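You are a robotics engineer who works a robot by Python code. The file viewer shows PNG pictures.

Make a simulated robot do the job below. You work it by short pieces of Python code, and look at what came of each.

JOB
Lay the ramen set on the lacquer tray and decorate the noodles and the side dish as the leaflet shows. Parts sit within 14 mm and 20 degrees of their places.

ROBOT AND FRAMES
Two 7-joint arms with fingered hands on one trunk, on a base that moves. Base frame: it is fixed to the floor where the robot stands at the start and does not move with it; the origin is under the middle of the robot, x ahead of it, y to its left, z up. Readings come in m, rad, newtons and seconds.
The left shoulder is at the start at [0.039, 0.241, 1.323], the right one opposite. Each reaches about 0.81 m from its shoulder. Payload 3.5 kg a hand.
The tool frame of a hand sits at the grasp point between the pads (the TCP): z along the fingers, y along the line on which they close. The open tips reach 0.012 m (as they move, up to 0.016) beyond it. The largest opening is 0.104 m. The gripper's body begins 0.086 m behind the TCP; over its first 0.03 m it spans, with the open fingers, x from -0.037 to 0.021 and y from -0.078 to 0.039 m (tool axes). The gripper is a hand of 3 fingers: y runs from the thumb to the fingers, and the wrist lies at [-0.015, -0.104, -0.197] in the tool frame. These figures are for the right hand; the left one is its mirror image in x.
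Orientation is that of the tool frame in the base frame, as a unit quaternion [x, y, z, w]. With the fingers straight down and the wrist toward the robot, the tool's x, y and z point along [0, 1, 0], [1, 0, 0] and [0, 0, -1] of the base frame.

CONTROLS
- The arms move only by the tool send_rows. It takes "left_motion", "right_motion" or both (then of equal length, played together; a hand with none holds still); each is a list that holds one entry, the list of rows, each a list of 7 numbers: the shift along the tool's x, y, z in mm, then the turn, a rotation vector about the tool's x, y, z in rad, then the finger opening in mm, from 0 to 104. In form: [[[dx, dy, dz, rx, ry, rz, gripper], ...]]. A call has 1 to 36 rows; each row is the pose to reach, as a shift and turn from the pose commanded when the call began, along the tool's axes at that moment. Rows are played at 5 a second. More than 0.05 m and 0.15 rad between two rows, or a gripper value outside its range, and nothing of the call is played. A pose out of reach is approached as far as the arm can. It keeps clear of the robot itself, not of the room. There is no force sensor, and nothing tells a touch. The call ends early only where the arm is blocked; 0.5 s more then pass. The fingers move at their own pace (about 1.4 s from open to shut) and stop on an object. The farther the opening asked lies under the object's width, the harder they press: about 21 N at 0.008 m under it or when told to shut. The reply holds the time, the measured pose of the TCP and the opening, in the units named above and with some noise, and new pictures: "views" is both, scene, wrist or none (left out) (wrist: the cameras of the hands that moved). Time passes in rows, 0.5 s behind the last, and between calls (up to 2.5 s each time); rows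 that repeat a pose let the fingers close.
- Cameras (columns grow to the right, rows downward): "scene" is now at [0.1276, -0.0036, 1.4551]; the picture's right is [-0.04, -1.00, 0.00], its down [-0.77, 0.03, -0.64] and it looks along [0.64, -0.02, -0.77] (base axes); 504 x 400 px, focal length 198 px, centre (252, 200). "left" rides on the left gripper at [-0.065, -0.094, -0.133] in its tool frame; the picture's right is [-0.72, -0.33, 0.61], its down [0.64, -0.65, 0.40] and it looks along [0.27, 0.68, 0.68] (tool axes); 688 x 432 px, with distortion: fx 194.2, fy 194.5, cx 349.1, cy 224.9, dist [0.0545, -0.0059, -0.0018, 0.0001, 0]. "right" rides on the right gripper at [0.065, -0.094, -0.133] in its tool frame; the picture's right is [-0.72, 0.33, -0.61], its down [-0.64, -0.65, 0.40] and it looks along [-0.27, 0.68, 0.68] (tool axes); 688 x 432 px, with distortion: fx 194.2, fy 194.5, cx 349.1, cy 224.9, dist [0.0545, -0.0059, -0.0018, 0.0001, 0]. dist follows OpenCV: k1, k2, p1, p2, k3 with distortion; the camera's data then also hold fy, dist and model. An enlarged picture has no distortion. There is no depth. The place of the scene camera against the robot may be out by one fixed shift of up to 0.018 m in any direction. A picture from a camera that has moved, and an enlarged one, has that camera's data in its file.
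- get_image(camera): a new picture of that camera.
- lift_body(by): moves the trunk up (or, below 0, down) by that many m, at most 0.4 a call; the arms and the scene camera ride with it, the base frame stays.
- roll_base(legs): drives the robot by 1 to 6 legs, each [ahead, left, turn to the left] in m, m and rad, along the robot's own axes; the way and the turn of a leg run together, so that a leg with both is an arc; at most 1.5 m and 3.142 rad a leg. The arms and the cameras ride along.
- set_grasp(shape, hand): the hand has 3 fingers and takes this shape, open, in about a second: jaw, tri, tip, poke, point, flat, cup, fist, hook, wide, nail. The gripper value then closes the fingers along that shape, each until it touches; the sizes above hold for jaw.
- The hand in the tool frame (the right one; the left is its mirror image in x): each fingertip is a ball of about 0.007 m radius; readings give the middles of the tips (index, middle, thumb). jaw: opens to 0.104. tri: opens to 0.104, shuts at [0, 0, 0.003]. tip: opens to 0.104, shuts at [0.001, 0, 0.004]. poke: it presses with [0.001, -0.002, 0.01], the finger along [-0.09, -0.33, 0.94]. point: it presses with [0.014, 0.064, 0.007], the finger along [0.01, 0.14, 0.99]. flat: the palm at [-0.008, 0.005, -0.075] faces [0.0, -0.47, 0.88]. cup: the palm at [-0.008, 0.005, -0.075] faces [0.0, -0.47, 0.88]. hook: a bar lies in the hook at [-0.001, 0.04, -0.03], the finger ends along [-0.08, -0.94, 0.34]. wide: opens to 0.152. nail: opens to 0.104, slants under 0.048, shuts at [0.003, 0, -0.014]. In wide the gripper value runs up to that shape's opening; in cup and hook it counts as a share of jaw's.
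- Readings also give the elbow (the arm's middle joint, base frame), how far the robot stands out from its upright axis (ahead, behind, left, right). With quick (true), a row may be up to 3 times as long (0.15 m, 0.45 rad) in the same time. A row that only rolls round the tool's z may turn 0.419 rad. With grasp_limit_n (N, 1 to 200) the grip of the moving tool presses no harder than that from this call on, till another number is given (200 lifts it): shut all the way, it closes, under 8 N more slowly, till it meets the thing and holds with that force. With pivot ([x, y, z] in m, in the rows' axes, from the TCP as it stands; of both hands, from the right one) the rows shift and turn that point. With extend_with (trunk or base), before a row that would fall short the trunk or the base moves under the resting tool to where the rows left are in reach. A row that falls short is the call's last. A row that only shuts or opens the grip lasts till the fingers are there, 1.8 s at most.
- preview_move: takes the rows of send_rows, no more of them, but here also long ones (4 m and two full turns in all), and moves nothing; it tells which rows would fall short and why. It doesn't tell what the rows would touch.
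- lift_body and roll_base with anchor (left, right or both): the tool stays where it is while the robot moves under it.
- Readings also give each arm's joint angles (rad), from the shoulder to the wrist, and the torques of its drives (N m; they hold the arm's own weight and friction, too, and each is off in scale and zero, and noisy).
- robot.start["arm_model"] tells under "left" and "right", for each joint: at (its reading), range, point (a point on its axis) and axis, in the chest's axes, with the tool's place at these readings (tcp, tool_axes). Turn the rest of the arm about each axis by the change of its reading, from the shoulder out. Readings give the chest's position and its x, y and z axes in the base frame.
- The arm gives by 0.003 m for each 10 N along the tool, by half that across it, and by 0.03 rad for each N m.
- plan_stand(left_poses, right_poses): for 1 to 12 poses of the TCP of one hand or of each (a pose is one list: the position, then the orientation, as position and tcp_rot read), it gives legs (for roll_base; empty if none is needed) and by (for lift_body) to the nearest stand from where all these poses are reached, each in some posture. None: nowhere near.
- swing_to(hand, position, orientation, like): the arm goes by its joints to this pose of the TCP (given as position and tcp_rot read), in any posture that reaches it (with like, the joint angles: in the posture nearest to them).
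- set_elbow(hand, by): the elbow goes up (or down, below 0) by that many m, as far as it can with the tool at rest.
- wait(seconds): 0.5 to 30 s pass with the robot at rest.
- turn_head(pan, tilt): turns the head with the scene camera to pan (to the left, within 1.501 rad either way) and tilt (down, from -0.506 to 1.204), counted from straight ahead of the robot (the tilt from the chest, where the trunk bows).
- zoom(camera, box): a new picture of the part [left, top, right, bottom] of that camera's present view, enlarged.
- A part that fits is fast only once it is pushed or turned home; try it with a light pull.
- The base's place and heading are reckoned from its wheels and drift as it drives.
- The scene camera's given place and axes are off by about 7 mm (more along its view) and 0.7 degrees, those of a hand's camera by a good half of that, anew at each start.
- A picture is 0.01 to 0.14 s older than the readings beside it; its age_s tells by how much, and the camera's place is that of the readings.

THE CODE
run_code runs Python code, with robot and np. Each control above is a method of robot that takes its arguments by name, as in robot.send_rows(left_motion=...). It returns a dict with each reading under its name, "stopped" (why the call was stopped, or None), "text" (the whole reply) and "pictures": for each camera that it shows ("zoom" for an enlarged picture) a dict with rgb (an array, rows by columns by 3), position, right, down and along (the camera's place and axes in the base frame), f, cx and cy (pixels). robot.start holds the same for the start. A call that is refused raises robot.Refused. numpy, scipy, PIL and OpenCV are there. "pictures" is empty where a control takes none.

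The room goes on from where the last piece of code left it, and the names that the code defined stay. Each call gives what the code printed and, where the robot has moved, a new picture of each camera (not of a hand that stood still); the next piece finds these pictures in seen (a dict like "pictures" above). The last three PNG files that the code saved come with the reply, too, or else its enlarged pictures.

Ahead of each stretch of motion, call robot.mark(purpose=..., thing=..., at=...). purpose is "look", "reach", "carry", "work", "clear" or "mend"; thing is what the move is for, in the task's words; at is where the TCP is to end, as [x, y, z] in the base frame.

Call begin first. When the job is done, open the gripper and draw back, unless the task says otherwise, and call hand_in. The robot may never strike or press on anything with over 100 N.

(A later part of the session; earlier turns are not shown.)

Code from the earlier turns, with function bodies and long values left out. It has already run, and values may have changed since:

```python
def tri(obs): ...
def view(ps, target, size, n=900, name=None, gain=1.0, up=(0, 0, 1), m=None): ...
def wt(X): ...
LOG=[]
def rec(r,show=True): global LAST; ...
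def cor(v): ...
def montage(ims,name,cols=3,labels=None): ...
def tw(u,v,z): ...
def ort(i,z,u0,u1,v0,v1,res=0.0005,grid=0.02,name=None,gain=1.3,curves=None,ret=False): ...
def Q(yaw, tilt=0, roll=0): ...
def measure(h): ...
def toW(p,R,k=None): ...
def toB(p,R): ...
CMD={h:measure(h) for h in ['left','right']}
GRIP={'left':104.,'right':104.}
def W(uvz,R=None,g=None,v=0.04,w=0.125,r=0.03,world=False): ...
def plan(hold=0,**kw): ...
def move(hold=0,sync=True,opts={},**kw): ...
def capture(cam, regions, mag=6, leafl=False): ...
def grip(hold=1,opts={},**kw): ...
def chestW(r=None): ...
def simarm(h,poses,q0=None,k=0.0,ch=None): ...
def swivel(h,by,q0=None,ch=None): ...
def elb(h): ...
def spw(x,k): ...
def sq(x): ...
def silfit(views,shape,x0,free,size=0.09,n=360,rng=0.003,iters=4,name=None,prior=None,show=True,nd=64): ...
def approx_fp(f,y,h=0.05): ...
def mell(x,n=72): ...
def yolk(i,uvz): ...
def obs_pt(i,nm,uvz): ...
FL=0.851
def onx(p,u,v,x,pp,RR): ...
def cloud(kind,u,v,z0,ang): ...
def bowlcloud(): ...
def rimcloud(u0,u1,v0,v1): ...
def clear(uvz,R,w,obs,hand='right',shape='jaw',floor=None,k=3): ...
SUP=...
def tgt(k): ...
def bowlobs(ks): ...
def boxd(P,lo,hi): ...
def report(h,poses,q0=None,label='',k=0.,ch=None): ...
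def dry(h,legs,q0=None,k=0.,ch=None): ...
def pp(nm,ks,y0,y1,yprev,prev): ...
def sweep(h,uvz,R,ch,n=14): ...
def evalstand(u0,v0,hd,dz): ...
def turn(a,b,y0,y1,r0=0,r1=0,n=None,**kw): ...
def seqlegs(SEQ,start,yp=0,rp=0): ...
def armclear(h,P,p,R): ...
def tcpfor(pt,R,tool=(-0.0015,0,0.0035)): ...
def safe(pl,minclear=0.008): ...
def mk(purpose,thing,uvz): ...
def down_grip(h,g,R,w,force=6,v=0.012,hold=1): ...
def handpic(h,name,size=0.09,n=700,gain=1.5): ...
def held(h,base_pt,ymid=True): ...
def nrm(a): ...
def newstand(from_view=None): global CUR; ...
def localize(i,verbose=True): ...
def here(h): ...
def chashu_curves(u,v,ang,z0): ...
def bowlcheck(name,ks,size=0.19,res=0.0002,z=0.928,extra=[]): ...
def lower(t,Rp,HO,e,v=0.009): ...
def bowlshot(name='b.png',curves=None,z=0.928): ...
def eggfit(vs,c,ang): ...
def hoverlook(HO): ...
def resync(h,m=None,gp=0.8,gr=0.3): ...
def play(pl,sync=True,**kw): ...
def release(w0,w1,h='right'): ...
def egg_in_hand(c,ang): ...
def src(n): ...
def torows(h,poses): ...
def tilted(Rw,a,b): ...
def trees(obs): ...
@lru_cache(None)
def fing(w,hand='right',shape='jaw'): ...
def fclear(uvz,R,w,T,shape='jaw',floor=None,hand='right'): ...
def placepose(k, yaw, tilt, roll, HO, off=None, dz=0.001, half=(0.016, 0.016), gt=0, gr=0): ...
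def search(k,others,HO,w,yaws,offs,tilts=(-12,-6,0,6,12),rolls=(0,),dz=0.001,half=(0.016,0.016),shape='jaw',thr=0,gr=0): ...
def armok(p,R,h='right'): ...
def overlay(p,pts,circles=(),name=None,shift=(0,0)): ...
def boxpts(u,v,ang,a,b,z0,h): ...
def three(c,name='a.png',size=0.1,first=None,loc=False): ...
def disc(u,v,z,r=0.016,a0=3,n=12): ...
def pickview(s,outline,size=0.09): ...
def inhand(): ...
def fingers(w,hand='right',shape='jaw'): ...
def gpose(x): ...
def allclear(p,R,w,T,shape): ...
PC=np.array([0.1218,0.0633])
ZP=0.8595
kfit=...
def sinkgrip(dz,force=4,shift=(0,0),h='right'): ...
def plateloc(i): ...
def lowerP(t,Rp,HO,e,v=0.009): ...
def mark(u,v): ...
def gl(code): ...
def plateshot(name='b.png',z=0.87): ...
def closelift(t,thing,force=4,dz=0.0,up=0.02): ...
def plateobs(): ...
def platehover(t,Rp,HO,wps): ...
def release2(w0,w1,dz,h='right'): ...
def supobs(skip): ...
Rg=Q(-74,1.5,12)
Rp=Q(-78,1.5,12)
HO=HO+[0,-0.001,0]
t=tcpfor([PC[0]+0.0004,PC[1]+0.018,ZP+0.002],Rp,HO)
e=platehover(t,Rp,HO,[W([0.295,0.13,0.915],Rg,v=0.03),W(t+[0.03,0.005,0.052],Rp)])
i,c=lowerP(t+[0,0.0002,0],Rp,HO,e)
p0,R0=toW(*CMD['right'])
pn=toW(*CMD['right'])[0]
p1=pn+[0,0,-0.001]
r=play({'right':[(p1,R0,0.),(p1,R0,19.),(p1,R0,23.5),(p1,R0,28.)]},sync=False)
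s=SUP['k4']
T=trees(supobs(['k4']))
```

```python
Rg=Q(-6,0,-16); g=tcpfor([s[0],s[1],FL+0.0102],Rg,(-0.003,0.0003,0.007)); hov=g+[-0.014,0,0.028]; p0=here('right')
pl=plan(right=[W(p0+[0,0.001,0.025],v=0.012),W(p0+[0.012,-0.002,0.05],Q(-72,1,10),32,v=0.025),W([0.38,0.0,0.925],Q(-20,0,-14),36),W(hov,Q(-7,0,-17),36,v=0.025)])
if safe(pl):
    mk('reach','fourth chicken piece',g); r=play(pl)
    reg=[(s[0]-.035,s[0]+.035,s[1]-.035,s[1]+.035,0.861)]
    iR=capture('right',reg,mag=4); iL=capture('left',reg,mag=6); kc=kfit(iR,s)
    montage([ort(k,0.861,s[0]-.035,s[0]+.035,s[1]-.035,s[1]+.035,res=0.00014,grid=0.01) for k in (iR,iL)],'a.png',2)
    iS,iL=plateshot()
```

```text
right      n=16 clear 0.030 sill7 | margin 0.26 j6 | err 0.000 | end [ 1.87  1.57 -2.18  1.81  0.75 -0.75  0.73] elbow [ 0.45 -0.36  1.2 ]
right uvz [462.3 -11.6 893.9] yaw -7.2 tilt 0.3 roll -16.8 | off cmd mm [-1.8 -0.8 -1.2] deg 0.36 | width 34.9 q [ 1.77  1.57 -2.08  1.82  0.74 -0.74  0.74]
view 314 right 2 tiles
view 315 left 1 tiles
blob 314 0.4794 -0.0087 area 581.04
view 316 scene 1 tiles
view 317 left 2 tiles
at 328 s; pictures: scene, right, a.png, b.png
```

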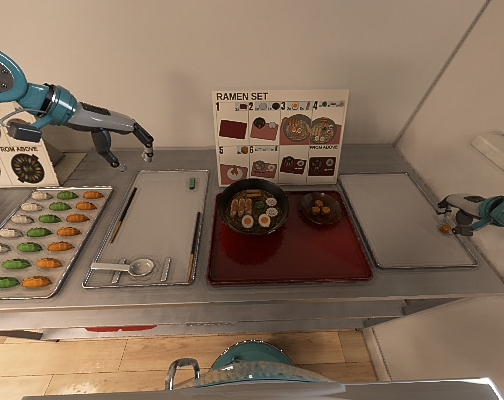

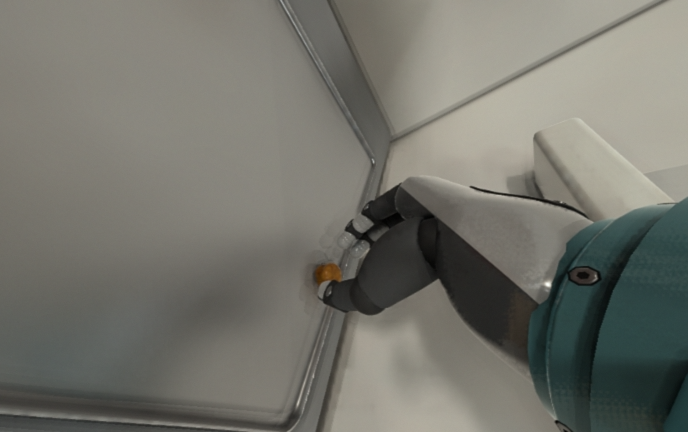

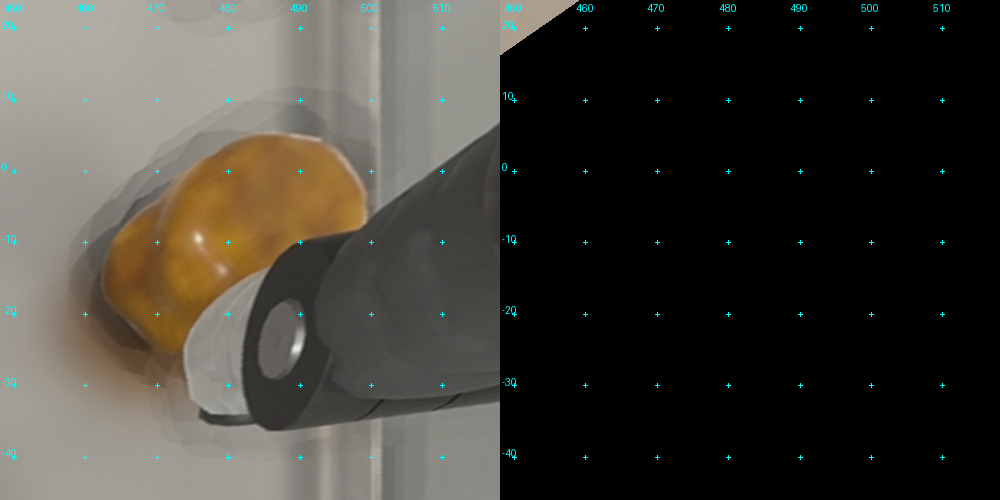

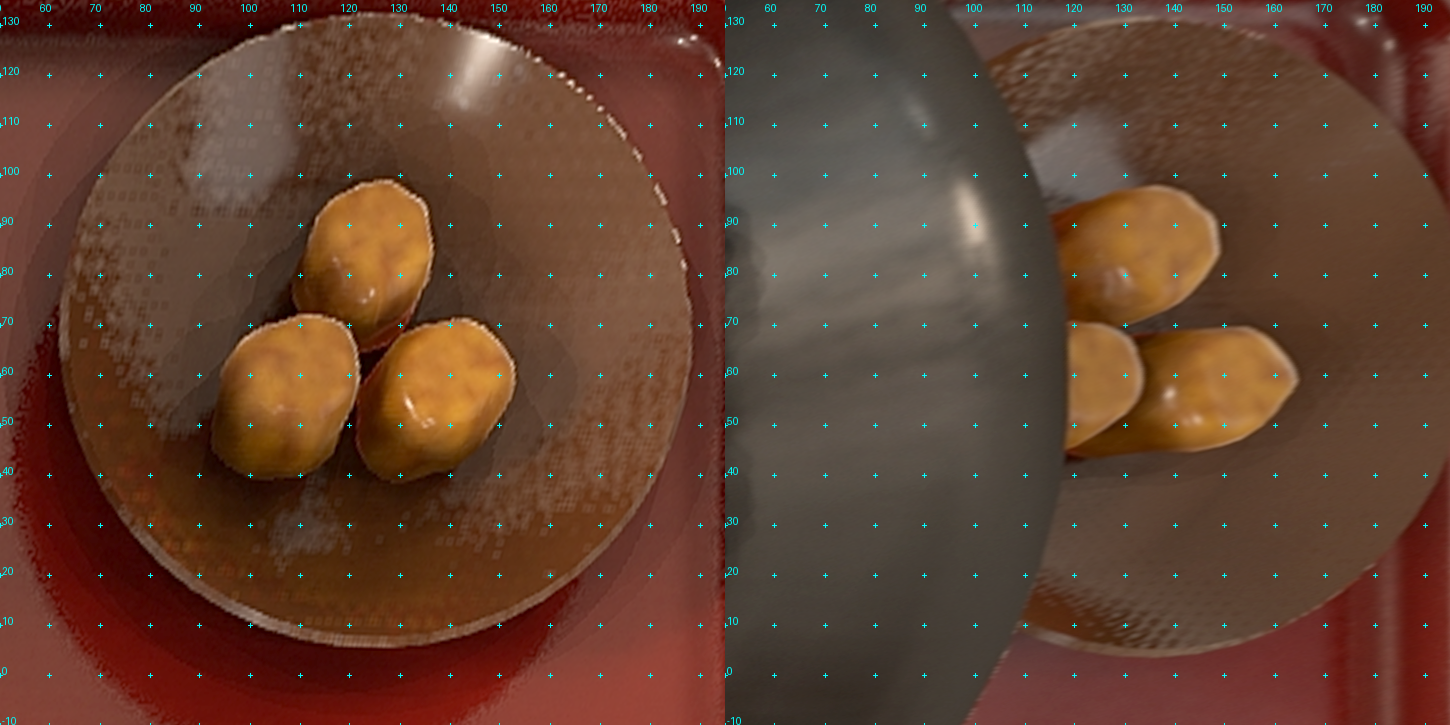

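```python
KP_={'a':(15.2,-8.3),'b':(-14.2,-7.7),'c':(0.9,18.7)}; s=SUP['k4']=(0.4808,-0.0102,0); Rg=Q(-10,0.5,-14); g=tcpfor([s[0],s[1],FL+0.0105],Rg,(-0.0028,0.0003,0.007))
pl=plan(right=[W(g+[-0.001,0,0.013],Q(-9,0.5,-15),36,v=0.011),W(g,Rg,36,v=0.008)])
if safe(pl):
    r=play(pl,sync=False)
    print(np.array(r['right_fingertips'])*1000,np.round(LAST['right_joint torques'],2),np.round(LOG[-2]['right_joint torques'],2))
    vs=pickview(s,disc(s[0],s[1],0.861,r=0.0125),size=0.08); kc=kfit(vs[0],s)
```

```text
right      n=5 clear 0.017 sill5 | margin 0.44 j3 | err 0.000 | end [ 1.72  1.53 -2.12  1.71  0.73 -0.63  0.83] elbow [ 0.45 -0.35  1.2 ]
right uvz [476.9 -11.1 867.2] yaw -10.0 tilt 0.4 roll -14.0 | off cmd mm [ 0.5 -1.3 -0.4] deg 0.10 | width 34.9 q [ 1.71  1.53 -2.11  1.71  0.74 -0.63  0.82]
[[  5.2  24.4   3.6]
 [-11.2  25.3   4. ]
 [  0.4 -25.6   3.7]] [ 4.87 -0.63  5.46  0.24 -0.24  0.3   0.05] [ 4.63 -1.11  6.04  0.52 -0.37  0.24  0.07]
view 318 right 2 tiles
view 319 left 1 tiles
view 320 scene 1 tiles
blob 318 0.4809 -0.0115 area 795.8000000000001
at 329 s; pictures: scene, right, a.png
```

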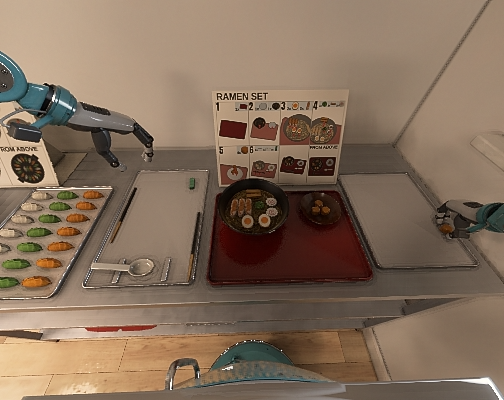

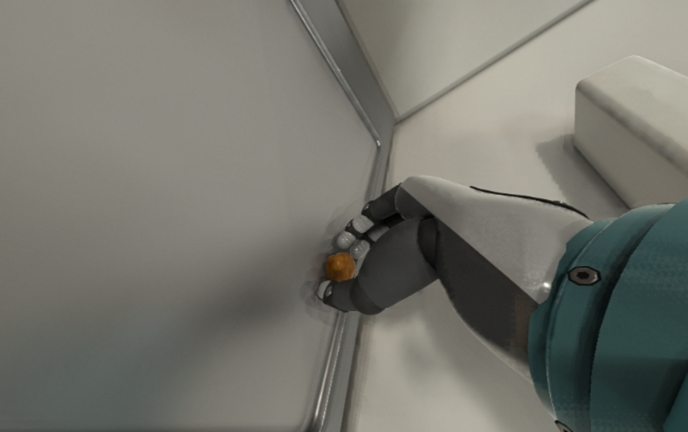

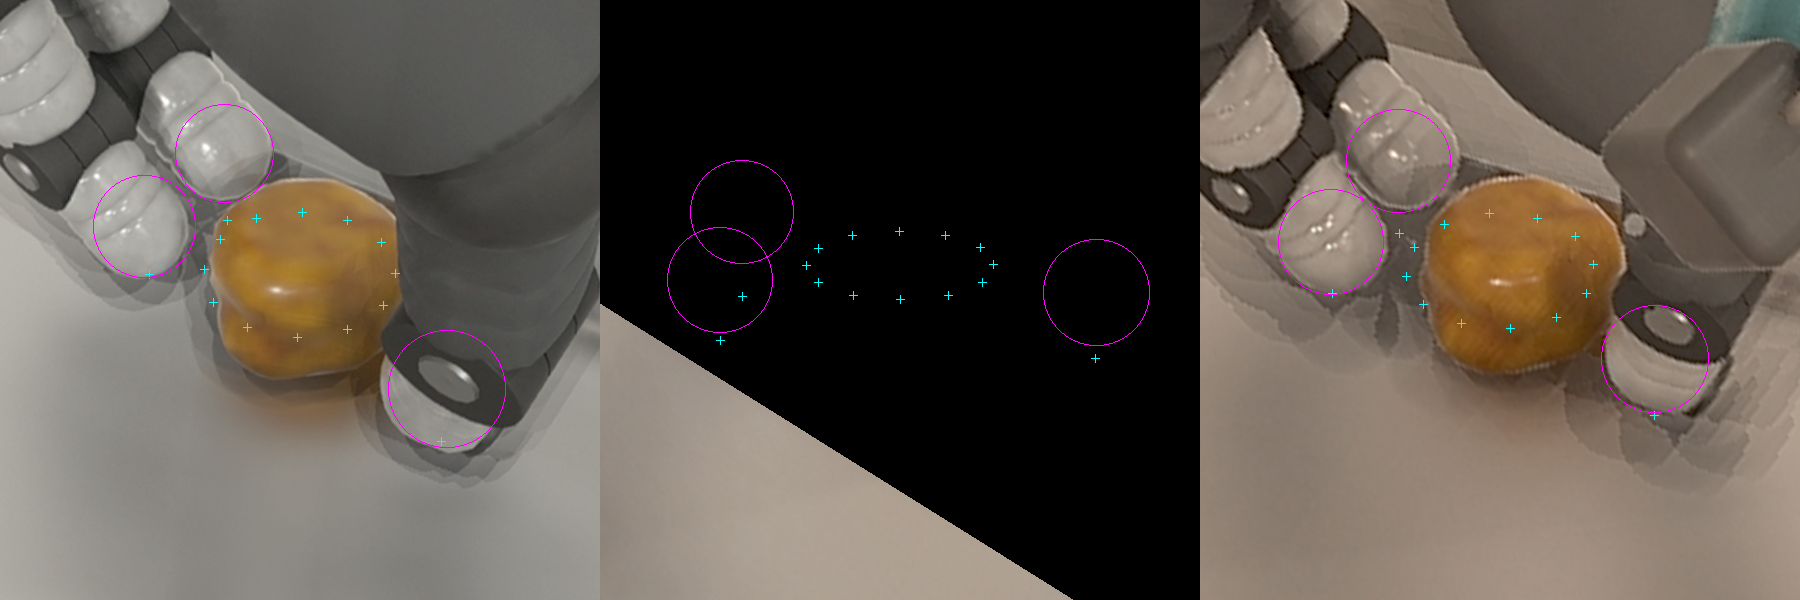

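```python
HO=held('right',[0.4808,-0.0118,FL+0.0003],False); SUP.pop('k4',None); KC=np.array([0.1224,0.0642]); ZK=0.880
def plateobs():
    d={k:sq([PC[0]+a/1000,PC[1]+b/1000,ZP+0.0103,0,.013,.013,.0105,1,.6]) for k,(a,b) in KP_.items()}; return d
TPl=trees(plateobs())
for yp in (-10,5,15,25,35):
    R=Q(yp,0.5,-14); print(yp,[(dz,fclear(tcpfor([*KC,ZK+dz/1000],R,HO),R,18,TPl),fclear(tcpfor([*KC,ZK+dz/1000],R,HO),R,29,TPl)) for dz in (0,-2)])
Rp=Q(25,0.5,-14); t=tcpfor([*KC,ZK],Rp,HO)
r=grip(1,opts=dict(grasp_limit_n=4),right=0); f0=np.array(r['right_fingertips']); a0=inhand(); mk('carry','fourth chicken piece',t)
r=move(sync=False,right=[W(here('right')+[-0.008,0,0.02],v=0.011)]); f1=np.array(r['right_fingertips']); print((f0*1000).round(1).tolist(),(f1*1000).round(1).tolist())
a1=inhand(); montage([a0,a1,(127+(a1.astype(int)-a0)//2).astype(np.uint8)],'b.png',3)
if np.abs(f1-f0)[:,1].max()<0.003 and f1[0,1]-f1[2,1]>0.03: e=platehover(t-[0,0,0.008],Rp,HO,[W([0.42,0.0,0.915],Rg,v=0.03),W(t+[0.035,-0.008,0.042],Rp)])
```

```text
held at [-0.  -0.1 16.4]
-10 [(0, (0.2, 'i-c'), (0.3, 'i-c')), (-2, (-1.8, 'i-c'), (-1.7, 'i-c'))]
5 [(0, (0.9, 'i-c'), (1.1, 'i-c')), (-2, (-1.0, 'i-c'), (-0.7, 'i-c'))]
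15 [(0, (2.0, 'i-c'), (2.3, 'i-c')), (-2, (0.2, 'i-c'), (0.5, 'i-c'))]
25 [(0, (3.0, 't-a'), (3.7, 't-a')), (-2, (1.1, 't-a'), (1.9, 't-a'))]
35 [(0, (2.3, 't-a'), (2.6, 't-a')), (-2, (0.3, 't-a'), (0.7, 't-a'))]
right uvz [477.4 -10.5 868. ] yaw -9.9 tilt 0.4 roll -14.2 | off cmd mm [ 1.  -0.7  0.4] deg 0.25 | width 19.4 q [ 1.71  1.53 -2.11  1.71  0.74 -0.63  0.82]
view 321 right 2 tiles
right uvz [468.6 -10.  887.1] yaw -9.8 tilt 0.3 roll -14.1 | off cmd mm [ 0.2 -0.2 -0.5] deg 0.27 | width 19.4 q [ 1.74  1.56 -2.07  1.77  0.78 -0.7   0.77]
[[5.7, 16.6, 3.9], [-11.2, 18.2, 3.7], [0.0, -16.8, 3.2]] [[5.7, 16.6, 3.9], [-11.2, 18.2, 3.7], [0.0, -16.8, 3.2]]
view 322 right 2 tiles
right      n=12 clear 0.035 sill7 | margin 0.42 j4 | err 0.000 | end [ 1.7   0.88 -1.96  2.01  0.68 -0.96  1.  ] elbow [ 0.36 -0.18  1.21]
right uvz [120.1  63.2 911.4] yaw 25.2 tilt 0.3 roll -13.6 | off cmd mm [ 1.3 -0.5 -0.5] deg 0.47 | width 19.4 q [ 1.73  0.88 -1.99  2.01  0.69 -0.95  1.  ]
view 323 right 6 tiles
[0.1233 0.0636 0.8772 0.0622] [107] med res mm 0.08
plate: true-read [-1.6 -0.6  0.4]
[0.1221 0.0642 0.896 ] [ 16.6  18.2 -16.8]
view 324 left 1 tiles
view 325 scene 1 tiles
at 335 s; pictures: scene, right, b.png, a.png
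```

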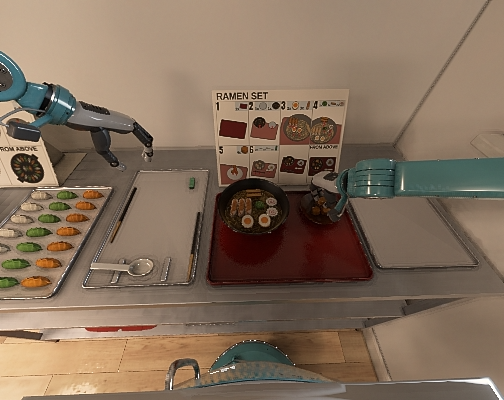

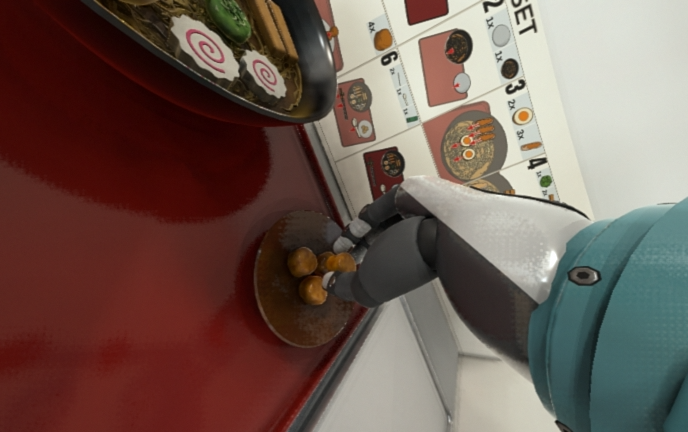

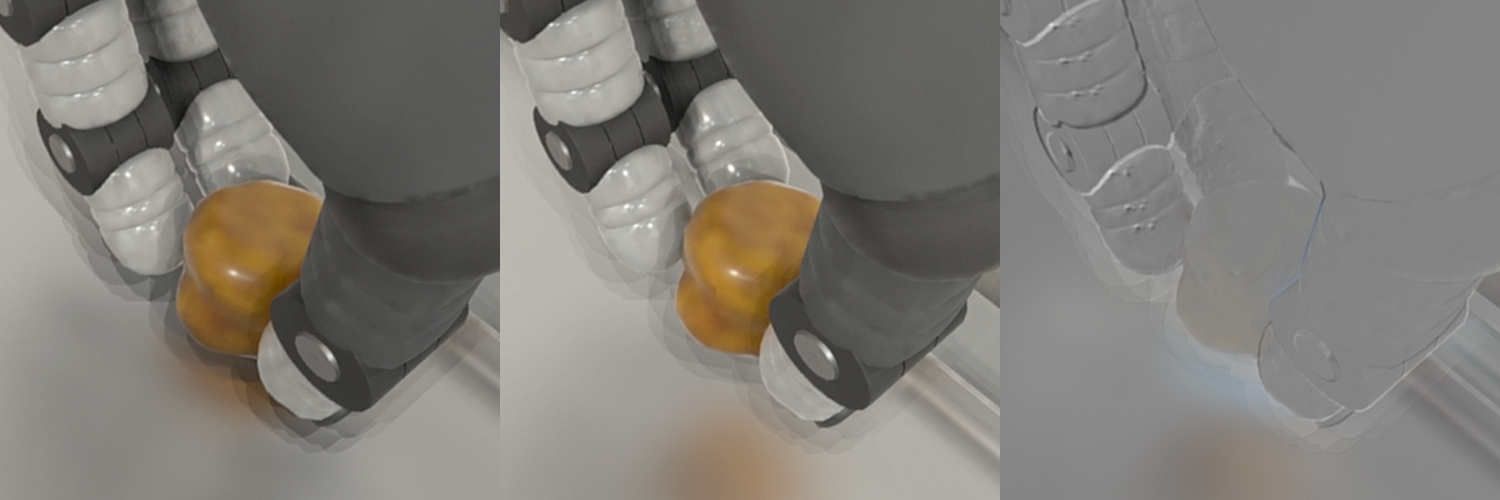

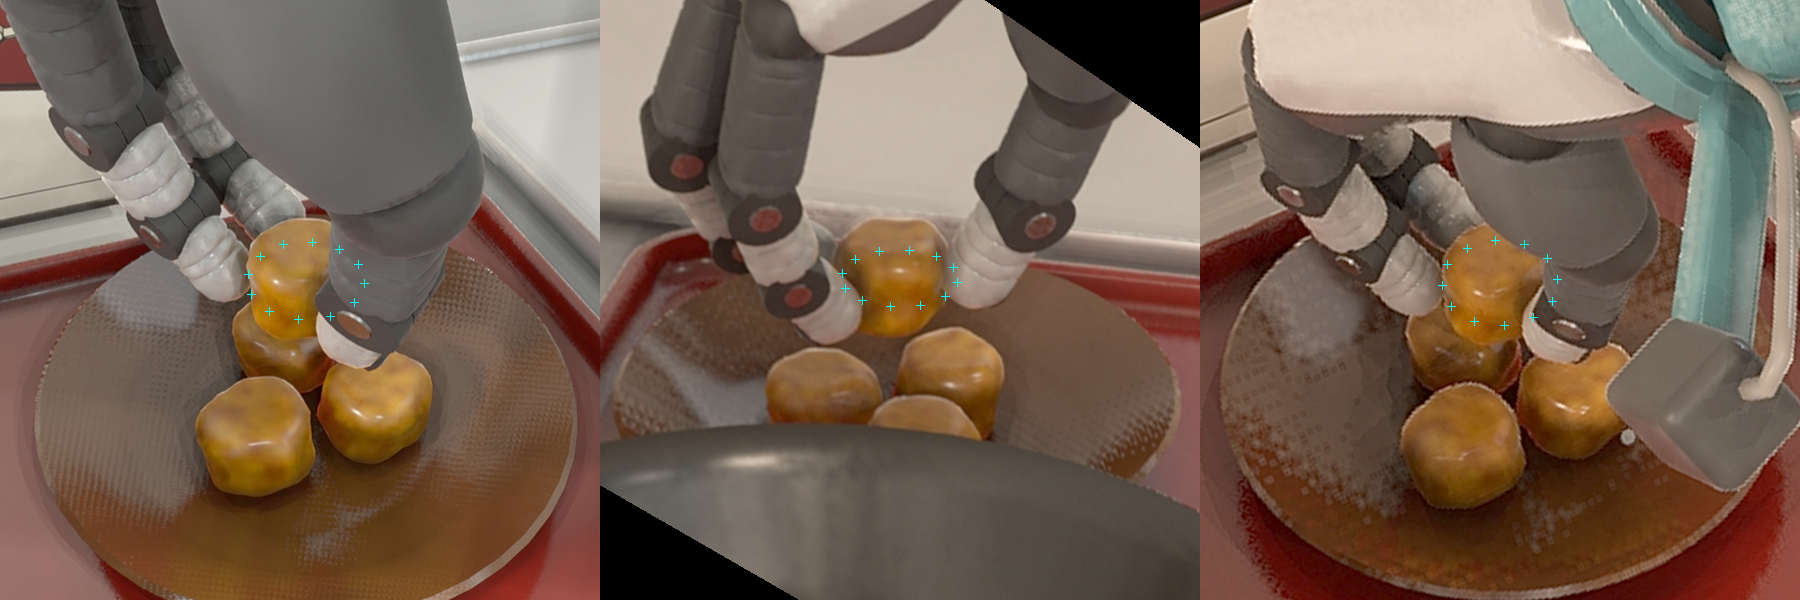

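```python
PV=[view(cor(k),tw(0.1221,0.0642,0.901),0.13,600,None,1.5) for k in (323,324,325)]
X={}
for n,pts in dict(held=[(0,303,279),(1,291,277),(2,297,285)],a=[(0,375,408),(1,350,384),(2,374,402)],b=[(0,255,436),(1,322,451),(2,263,445)],c=[(0,288,340),(1,224,404),(2,263,343)]).items():
    x_,res=tri([(PV[j],a,b) for j,a,b in pts]); X[n]=wt(x_); print(n,(X[n]*1000).round(1),res)
cen=(X['a']+X['b']+X['c'])/3; print('held - centroid',((X['held']-cen)*1000).round(1))
```

```text
held [122.9  65.9 905.3] [0.0005, 0.0008, 0.0011]
a [136.6  54.6 870.3] [0.001, 0.0019, 0.0017]
b [107.6  55.4 871.4] [0.0005, 0.0012, 0.0008]
c [124.3  82.  870.2] [0.0011, 0.0004, 0.0013]
held - centroid [ 0.   1.8 34.7]
at 335 s; pictures: none, as the robot has not moved
```

```python
p_,R_=toW(*measure('right')); t=wt(p_)+[-0.0002,-0.0016,-0.0148]; print(t,here('right'))
r=move(sync=False,right=[W(t,Rp,v=0.007)]); print(np.round(LAST['right_joint torques'],2),np.round(LOG[-2]['right_joint torques'],2))
vs,PV=three([0.1224,0.0642,0.878],size=0.10)
```

```text
[0.1199 0.0616 0.8966] [0.1199 0.0633 0.9115]
right uvz [118.9  60.4 897.6] yaw 25.2 tilt 0.3 roll -13.6 | off cmd mm [-1.1 -1.3  1. ] deg 0.49 | width 19.4 q [ 1.69  0.87 -1.99  2.    0.64 -0.94  1.02]
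[10.16 -0.21  5.96  0.34 -0.53  0.2   0.05] [10.9   0.63  5.98  0.68 -0.46  0.3   0.02]
view 326 right 2 tiles
view 327 left 1 tiles
view 328 scene 1 tiles
at 336 s; pictures: scene, right, a.png
```

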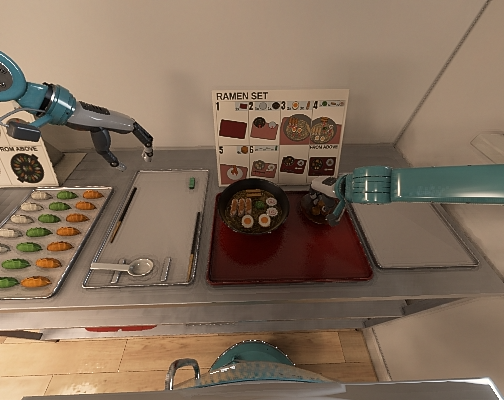

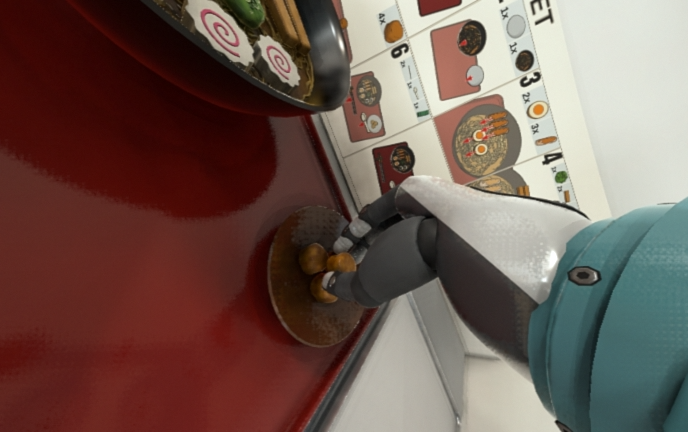

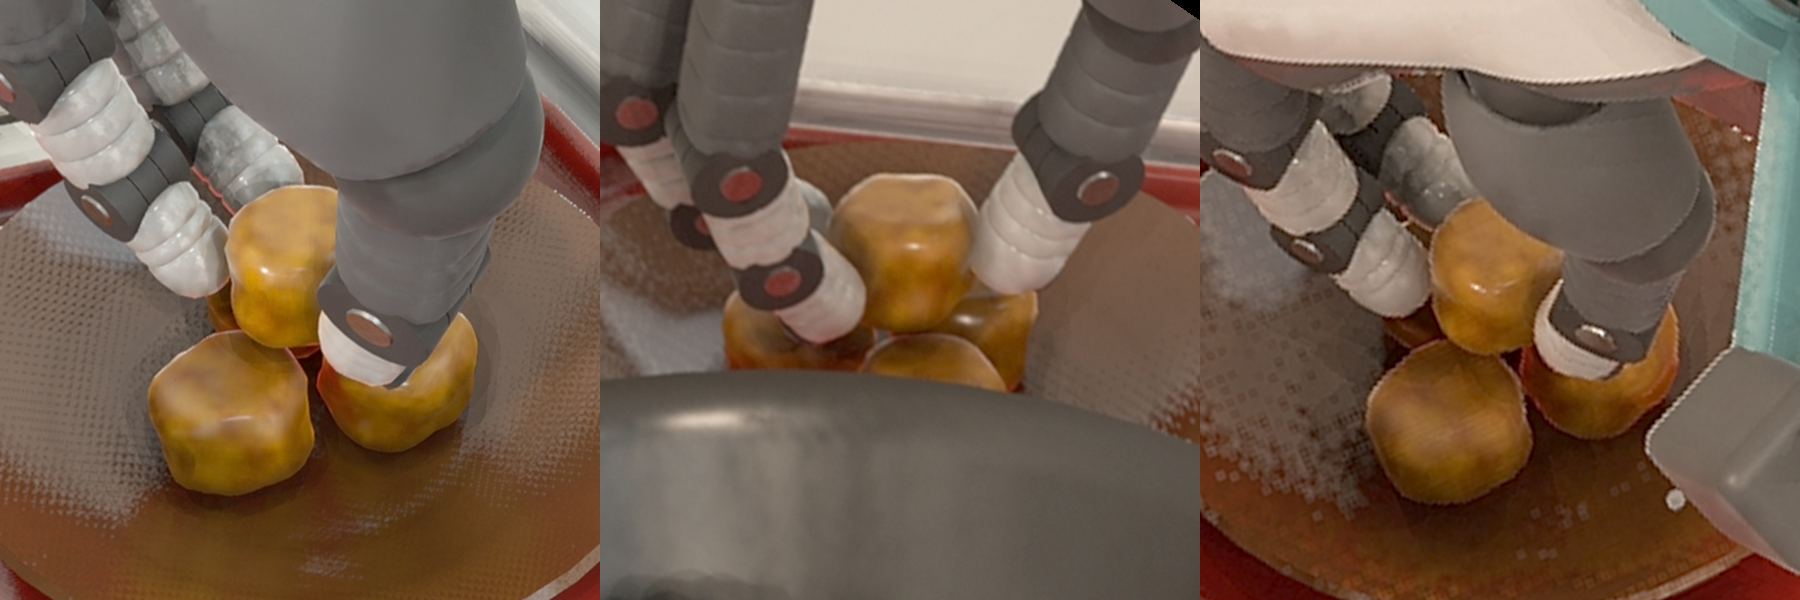

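```python
p0,R0=toW(*CMD['right']); p1=tw(*(wt(p0)+[0.0007,0.0009,-0.0013]))
mk('clear','fourth chicken piece',here('right')+[0,0,0.05])
r=play({'right':[(p1,R0,0.),(p1,R0,0.),(p1,R0,19.),(p1,R0,22.5),(p1,R0,26.),(p1,R0,30.)]},sync=False); print(np.array(r['right_fingertips'])[:,1]*1000); resync('right',gp=0.5,gr=0.15)
vs,PV=three([0.1224,0.0642,0.878],size=0.10)
```

```text
right uvz [120.   62.3 897. ] yaw 25.3 tilt 0.4 roll -13.7 | off cmd mm [-0.6 -0.3  1.6] deg 0.43 | width 27.7 q [ 1.69  0.87 -1.99  2.    0.64 -0.93  1.02]
[ 22.4  22.1 -22.3]
view 329 right 2 tiles
view 330 left 1 tiles
view 331 scene 1 tiles
at 338 s; pictures: scene, right, a.png
```

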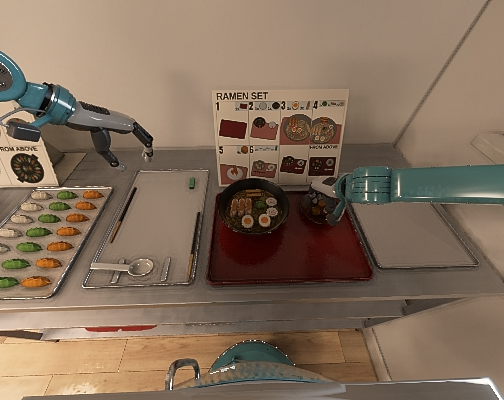

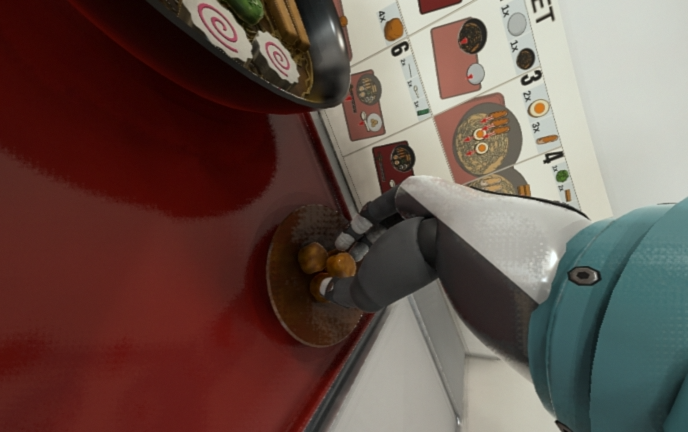

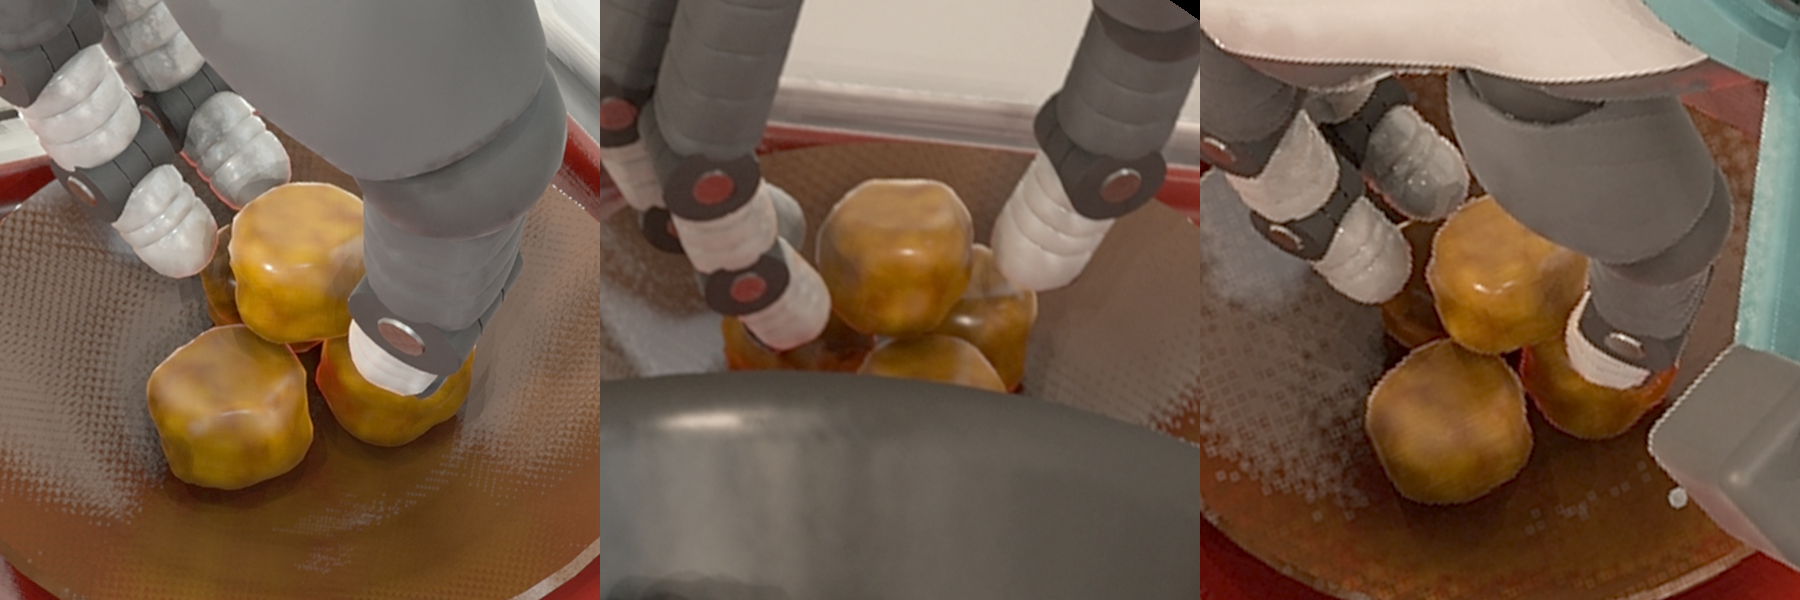

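```python
import inspect
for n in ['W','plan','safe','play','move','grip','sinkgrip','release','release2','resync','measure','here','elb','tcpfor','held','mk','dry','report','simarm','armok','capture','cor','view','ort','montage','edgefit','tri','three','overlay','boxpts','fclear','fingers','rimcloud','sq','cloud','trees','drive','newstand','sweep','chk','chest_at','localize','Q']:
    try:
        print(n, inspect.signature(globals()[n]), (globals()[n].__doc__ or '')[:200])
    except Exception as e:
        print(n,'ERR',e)
print(here('right'),here('left'))
print(GRIP)
```

```text
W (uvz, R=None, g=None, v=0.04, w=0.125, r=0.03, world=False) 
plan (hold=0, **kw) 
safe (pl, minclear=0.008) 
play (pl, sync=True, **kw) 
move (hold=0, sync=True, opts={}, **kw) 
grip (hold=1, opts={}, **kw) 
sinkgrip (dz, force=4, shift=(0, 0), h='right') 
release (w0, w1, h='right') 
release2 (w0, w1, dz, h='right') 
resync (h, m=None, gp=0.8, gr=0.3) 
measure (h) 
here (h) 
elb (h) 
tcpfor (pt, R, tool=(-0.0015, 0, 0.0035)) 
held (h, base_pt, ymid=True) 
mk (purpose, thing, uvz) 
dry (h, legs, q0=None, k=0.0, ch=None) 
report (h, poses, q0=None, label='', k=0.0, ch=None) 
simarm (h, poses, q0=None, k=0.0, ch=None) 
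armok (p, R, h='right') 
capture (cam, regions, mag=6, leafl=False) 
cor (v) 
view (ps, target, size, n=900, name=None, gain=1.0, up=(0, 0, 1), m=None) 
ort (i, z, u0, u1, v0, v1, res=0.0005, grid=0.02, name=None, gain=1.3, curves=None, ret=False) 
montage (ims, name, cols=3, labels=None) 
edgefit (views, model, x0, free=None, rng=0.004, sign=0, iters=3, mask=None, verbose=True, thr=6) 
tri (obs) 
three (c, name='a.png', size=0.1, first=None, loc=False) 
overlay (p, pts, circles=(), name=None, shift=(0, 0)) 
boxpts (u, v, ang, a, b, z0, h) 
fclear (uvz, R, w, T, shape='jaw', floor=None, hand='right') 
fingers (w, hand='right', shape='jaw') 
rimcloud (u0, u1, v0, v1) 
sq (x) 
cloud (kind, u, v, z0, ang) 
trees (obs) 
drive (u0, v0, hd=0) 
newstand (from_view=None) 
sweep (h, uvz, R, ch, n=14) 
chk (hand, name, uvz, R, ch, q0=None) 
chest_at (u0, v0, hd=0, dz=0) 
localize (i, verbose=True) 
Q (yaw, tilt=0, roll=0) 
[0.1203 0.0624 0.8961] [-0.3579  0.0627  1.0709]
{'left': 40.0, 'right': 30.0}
at 338 s; pictures: none, as the robot has not moved
```

```python
from PIL import Image
p=robot.get_image(camera='scene')['pictures']['scene']
Image.fromarray(p['rgb']).resize((1008,800),Image.LANCZOS).save('a.png')
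p2=robot.get_image(camera='left')['pictures']['left']
Image.fromarray(p2['rgb']).resize((1376,864),Image.LANCZOS).save('b.png')
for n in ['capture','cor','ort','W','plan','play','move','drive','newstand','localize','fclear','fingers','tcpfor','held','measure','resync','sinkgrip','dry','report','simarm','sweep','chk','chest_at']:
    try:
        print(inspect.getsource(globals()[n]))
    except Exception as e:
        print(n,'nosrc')
```

```text
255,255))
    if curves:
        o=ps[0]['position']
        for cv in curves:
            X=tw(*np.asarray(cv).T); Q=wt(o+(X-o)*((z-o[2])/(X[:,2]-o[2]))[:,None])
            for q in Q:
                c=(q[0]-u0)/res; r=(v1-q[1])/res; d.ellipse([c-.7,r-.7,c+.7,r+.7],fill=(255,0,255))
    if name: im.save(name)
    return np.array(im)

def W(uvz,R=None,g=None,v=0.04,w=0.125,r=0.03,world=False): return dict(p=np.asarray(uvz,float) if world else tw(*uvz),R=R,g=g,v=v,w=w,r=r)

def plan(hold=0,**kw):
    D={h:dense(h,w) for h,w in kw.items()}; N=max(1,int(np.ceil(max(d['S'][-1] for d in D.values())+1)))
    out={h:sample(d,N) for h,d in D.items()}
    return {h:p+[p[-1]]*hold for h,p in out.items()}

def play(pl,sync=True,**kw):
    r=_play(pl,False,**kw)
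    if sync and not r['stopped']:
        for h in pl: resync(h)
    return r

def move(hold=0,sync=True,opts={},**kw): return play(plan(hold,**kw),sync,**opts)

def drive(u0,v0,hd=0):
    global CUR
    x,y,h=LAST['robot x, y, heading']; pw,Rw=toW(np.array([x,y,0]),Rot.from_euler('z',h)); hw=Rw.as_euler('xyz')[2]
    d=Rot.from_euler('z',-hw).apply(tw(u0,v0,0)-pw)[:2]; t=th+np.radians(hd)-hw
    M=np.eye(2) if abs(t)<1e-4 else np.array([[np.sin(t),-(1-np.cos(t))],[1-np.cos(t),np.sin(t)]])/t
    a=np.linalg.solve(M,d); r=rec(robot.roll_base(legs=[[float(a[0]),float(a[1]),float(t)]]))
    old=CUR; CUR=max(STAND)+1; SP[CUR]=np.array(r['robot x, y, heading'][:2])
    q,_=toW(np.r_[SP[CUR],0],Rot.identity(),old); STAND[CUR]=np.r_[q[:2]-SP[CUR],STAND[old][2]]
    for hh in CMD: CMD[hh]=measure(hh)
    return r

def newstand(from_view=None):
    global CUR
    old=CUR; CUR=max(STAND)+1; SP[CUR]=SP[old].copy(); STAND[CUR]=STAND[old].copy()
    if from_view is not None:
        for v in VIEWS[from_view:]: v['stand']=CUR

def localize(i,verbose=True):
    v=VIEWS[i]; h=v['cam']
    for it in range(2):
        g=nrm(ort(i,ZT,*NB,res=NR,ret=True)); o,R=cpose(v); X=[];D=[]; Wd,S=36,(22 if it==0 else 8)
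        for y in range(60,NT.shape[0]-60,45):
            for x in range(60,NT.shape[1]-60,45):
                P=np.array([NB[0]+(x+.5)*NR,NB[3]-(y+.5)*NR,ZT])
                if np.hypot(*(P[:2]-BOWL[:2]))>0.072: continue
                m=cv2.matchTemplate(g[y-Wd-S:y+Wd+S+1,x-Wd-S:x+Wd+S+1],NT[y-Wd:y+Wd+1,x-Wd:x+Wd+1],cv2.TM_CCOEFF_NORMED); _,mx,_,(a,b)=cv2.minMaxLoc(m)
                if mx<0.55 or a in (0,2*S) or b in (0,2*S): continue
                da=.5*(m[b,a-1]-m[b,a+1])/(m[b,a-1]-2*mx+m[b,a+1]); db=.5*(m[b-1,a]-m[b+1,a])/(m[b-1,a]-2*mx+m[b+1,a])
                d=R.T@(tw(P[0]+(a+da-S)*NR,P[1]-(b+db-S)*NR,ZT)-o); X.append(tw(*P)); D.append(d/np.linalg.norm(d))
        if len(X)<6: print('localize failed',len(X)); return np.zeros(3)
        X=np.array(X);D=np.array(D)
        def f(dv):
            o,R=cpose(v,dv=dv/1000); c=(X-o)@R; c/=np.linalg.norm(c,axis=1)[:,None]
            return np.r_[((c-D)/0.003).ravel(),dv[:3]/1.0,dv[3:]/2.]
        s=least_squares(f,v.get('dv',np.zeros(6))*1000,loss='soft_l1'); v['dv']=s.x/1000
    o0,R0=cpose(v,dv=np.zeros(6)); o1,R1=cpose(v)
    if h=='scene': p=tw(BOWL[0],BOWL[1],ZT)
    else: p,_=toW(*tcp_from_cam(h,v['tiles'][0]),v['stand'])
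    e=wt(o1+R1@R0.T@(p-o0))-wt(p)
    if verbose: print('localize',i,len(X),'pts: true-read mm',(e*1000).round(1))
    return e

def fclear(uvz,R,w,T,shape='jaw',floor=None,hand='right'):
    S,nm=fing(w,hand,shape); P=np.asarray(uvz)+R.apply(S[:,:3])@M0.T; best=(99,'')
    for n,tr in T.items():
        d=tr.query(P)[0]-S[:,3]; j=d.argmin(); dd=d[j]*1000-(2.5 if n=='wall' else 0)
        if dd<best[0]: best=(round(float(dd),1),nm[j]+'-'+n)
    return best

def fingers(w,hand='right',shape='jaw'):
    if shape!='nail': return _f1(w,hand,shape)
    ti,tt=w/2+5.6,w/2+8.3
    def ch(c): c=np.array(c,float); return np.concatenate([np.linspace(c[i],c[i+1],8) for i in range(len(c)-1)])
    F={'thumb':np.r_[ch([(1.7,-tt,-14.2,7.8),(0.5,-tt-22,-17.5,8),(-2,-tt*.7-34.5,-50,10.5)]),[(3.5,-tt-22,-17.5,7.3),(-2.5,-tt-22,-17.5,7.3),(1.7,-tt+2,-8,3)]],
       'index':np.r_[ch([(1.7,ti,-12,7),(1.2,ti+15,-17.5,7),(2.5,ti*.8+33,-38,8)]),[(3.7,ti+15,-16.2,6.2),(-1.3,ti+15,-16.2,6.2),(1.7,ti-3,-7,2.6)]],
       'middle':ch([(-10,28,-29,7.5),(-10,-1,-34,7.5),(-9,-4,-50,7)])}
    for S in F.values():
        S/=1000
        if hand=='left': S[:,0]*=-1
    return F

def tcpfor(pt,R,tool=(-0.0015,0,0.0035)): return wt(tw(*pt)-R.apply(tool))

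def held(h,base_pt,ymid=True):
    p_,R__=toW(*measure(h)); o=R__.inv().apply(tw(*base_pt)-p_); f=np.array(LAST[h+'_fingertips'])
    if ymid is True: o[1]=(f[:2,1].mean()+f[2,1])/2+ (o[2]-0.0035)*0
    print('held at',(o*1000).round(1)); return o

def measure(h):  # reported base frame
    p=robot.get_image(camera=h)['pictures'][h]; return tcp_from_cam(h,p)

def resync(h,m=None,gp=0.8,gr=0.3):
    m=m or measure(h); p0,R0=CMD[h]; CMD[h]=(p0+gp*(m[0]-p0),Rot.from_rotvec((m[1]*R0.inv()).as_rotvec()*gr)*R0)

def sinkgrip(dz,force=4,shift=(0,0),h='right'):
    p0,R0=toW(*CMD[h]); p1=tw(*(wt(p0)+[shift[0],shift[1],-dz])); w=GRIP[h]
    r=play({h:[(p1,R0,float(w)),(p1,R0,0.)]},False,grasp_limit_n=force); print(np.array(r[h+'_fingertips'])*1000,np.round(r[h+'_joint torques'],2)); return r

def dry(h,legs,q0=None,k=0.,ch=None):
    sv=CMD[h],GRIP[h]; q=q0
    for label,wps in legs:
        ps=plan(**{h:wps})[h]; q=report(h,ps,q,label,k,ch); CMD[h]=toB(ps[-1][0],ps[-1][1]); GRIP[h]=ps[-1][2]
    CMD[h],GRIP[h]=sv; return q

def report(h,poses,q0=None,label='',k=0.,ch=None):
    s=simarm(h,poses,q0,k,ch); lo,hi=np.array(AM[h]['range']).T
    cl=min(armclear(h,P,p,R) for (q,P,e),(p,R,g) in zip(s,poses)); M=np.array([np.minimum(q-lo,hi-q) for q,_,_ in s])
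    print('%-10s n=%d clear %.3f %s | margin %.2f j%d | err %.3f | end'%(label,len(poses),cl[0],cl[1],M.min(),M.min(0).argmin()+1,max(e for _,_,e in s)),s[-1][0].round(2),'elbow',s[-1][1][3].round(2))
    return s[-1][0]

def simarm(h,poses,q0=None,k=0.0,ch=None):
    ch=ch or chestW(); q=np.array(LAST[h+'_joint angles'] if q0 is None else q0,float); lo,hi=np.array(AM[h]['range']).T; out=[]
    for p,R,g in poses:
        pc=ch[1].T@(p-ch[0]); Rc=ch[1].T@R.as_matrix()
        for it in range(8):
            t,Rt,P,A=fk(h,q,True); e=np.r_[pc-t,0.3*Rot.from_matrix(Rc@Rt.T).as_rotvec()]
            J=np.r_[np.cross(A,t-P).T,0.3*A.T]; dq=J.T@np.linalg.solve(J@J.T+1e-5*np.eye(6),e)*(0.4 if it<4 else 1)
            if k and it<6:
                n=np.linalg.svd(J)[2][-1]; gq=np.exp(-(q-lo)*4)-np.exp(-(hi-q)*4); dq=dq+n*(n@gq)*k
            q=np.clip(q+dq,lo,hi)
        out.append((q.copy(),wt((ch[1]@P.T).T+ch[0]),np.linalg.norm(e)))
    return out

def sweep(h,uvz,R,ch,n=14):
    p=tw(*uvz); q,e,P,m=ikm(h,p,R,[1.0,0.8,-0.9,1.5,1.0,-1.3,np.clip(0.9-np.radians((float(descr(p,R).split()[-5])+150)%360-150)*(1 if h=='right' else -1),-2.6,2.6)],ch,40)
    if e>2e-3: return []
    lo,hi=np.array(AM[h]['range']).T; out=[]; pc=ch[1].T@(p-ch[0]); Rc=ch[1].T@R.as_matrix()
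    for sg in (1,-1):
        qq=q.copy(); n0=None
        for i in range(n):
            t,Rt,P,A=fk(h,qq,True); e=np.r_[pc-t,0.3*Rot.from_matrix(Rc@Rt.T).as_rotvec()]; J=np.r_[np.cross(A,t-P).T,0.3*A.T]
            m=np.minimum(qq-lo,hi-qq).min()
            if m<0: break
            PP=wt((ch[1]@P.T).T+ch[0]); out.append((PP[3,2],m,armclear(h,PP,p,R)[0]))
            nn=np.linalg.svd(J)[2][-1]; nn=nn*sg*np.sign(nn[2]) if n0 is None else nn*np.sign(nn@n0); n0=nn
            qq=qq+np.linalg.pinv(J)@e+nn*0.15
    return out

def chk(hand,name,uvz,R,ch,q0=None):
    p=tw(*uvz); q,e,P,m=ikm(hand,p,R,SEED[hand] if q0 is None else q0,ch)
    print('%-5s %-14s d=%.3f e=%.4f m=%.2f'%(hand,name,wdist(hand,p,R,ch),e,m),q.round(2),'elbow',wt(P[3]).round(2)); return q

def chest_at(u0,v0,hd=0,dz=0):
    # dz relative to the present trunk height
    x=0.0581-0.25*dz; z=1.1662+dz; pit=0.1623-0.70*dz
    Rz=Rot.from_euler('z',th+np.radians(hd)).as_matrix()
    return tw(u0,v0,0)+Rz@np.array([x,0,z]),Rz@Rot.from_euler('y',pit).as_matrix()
at 338 s; pictures: a.png, b.png
```

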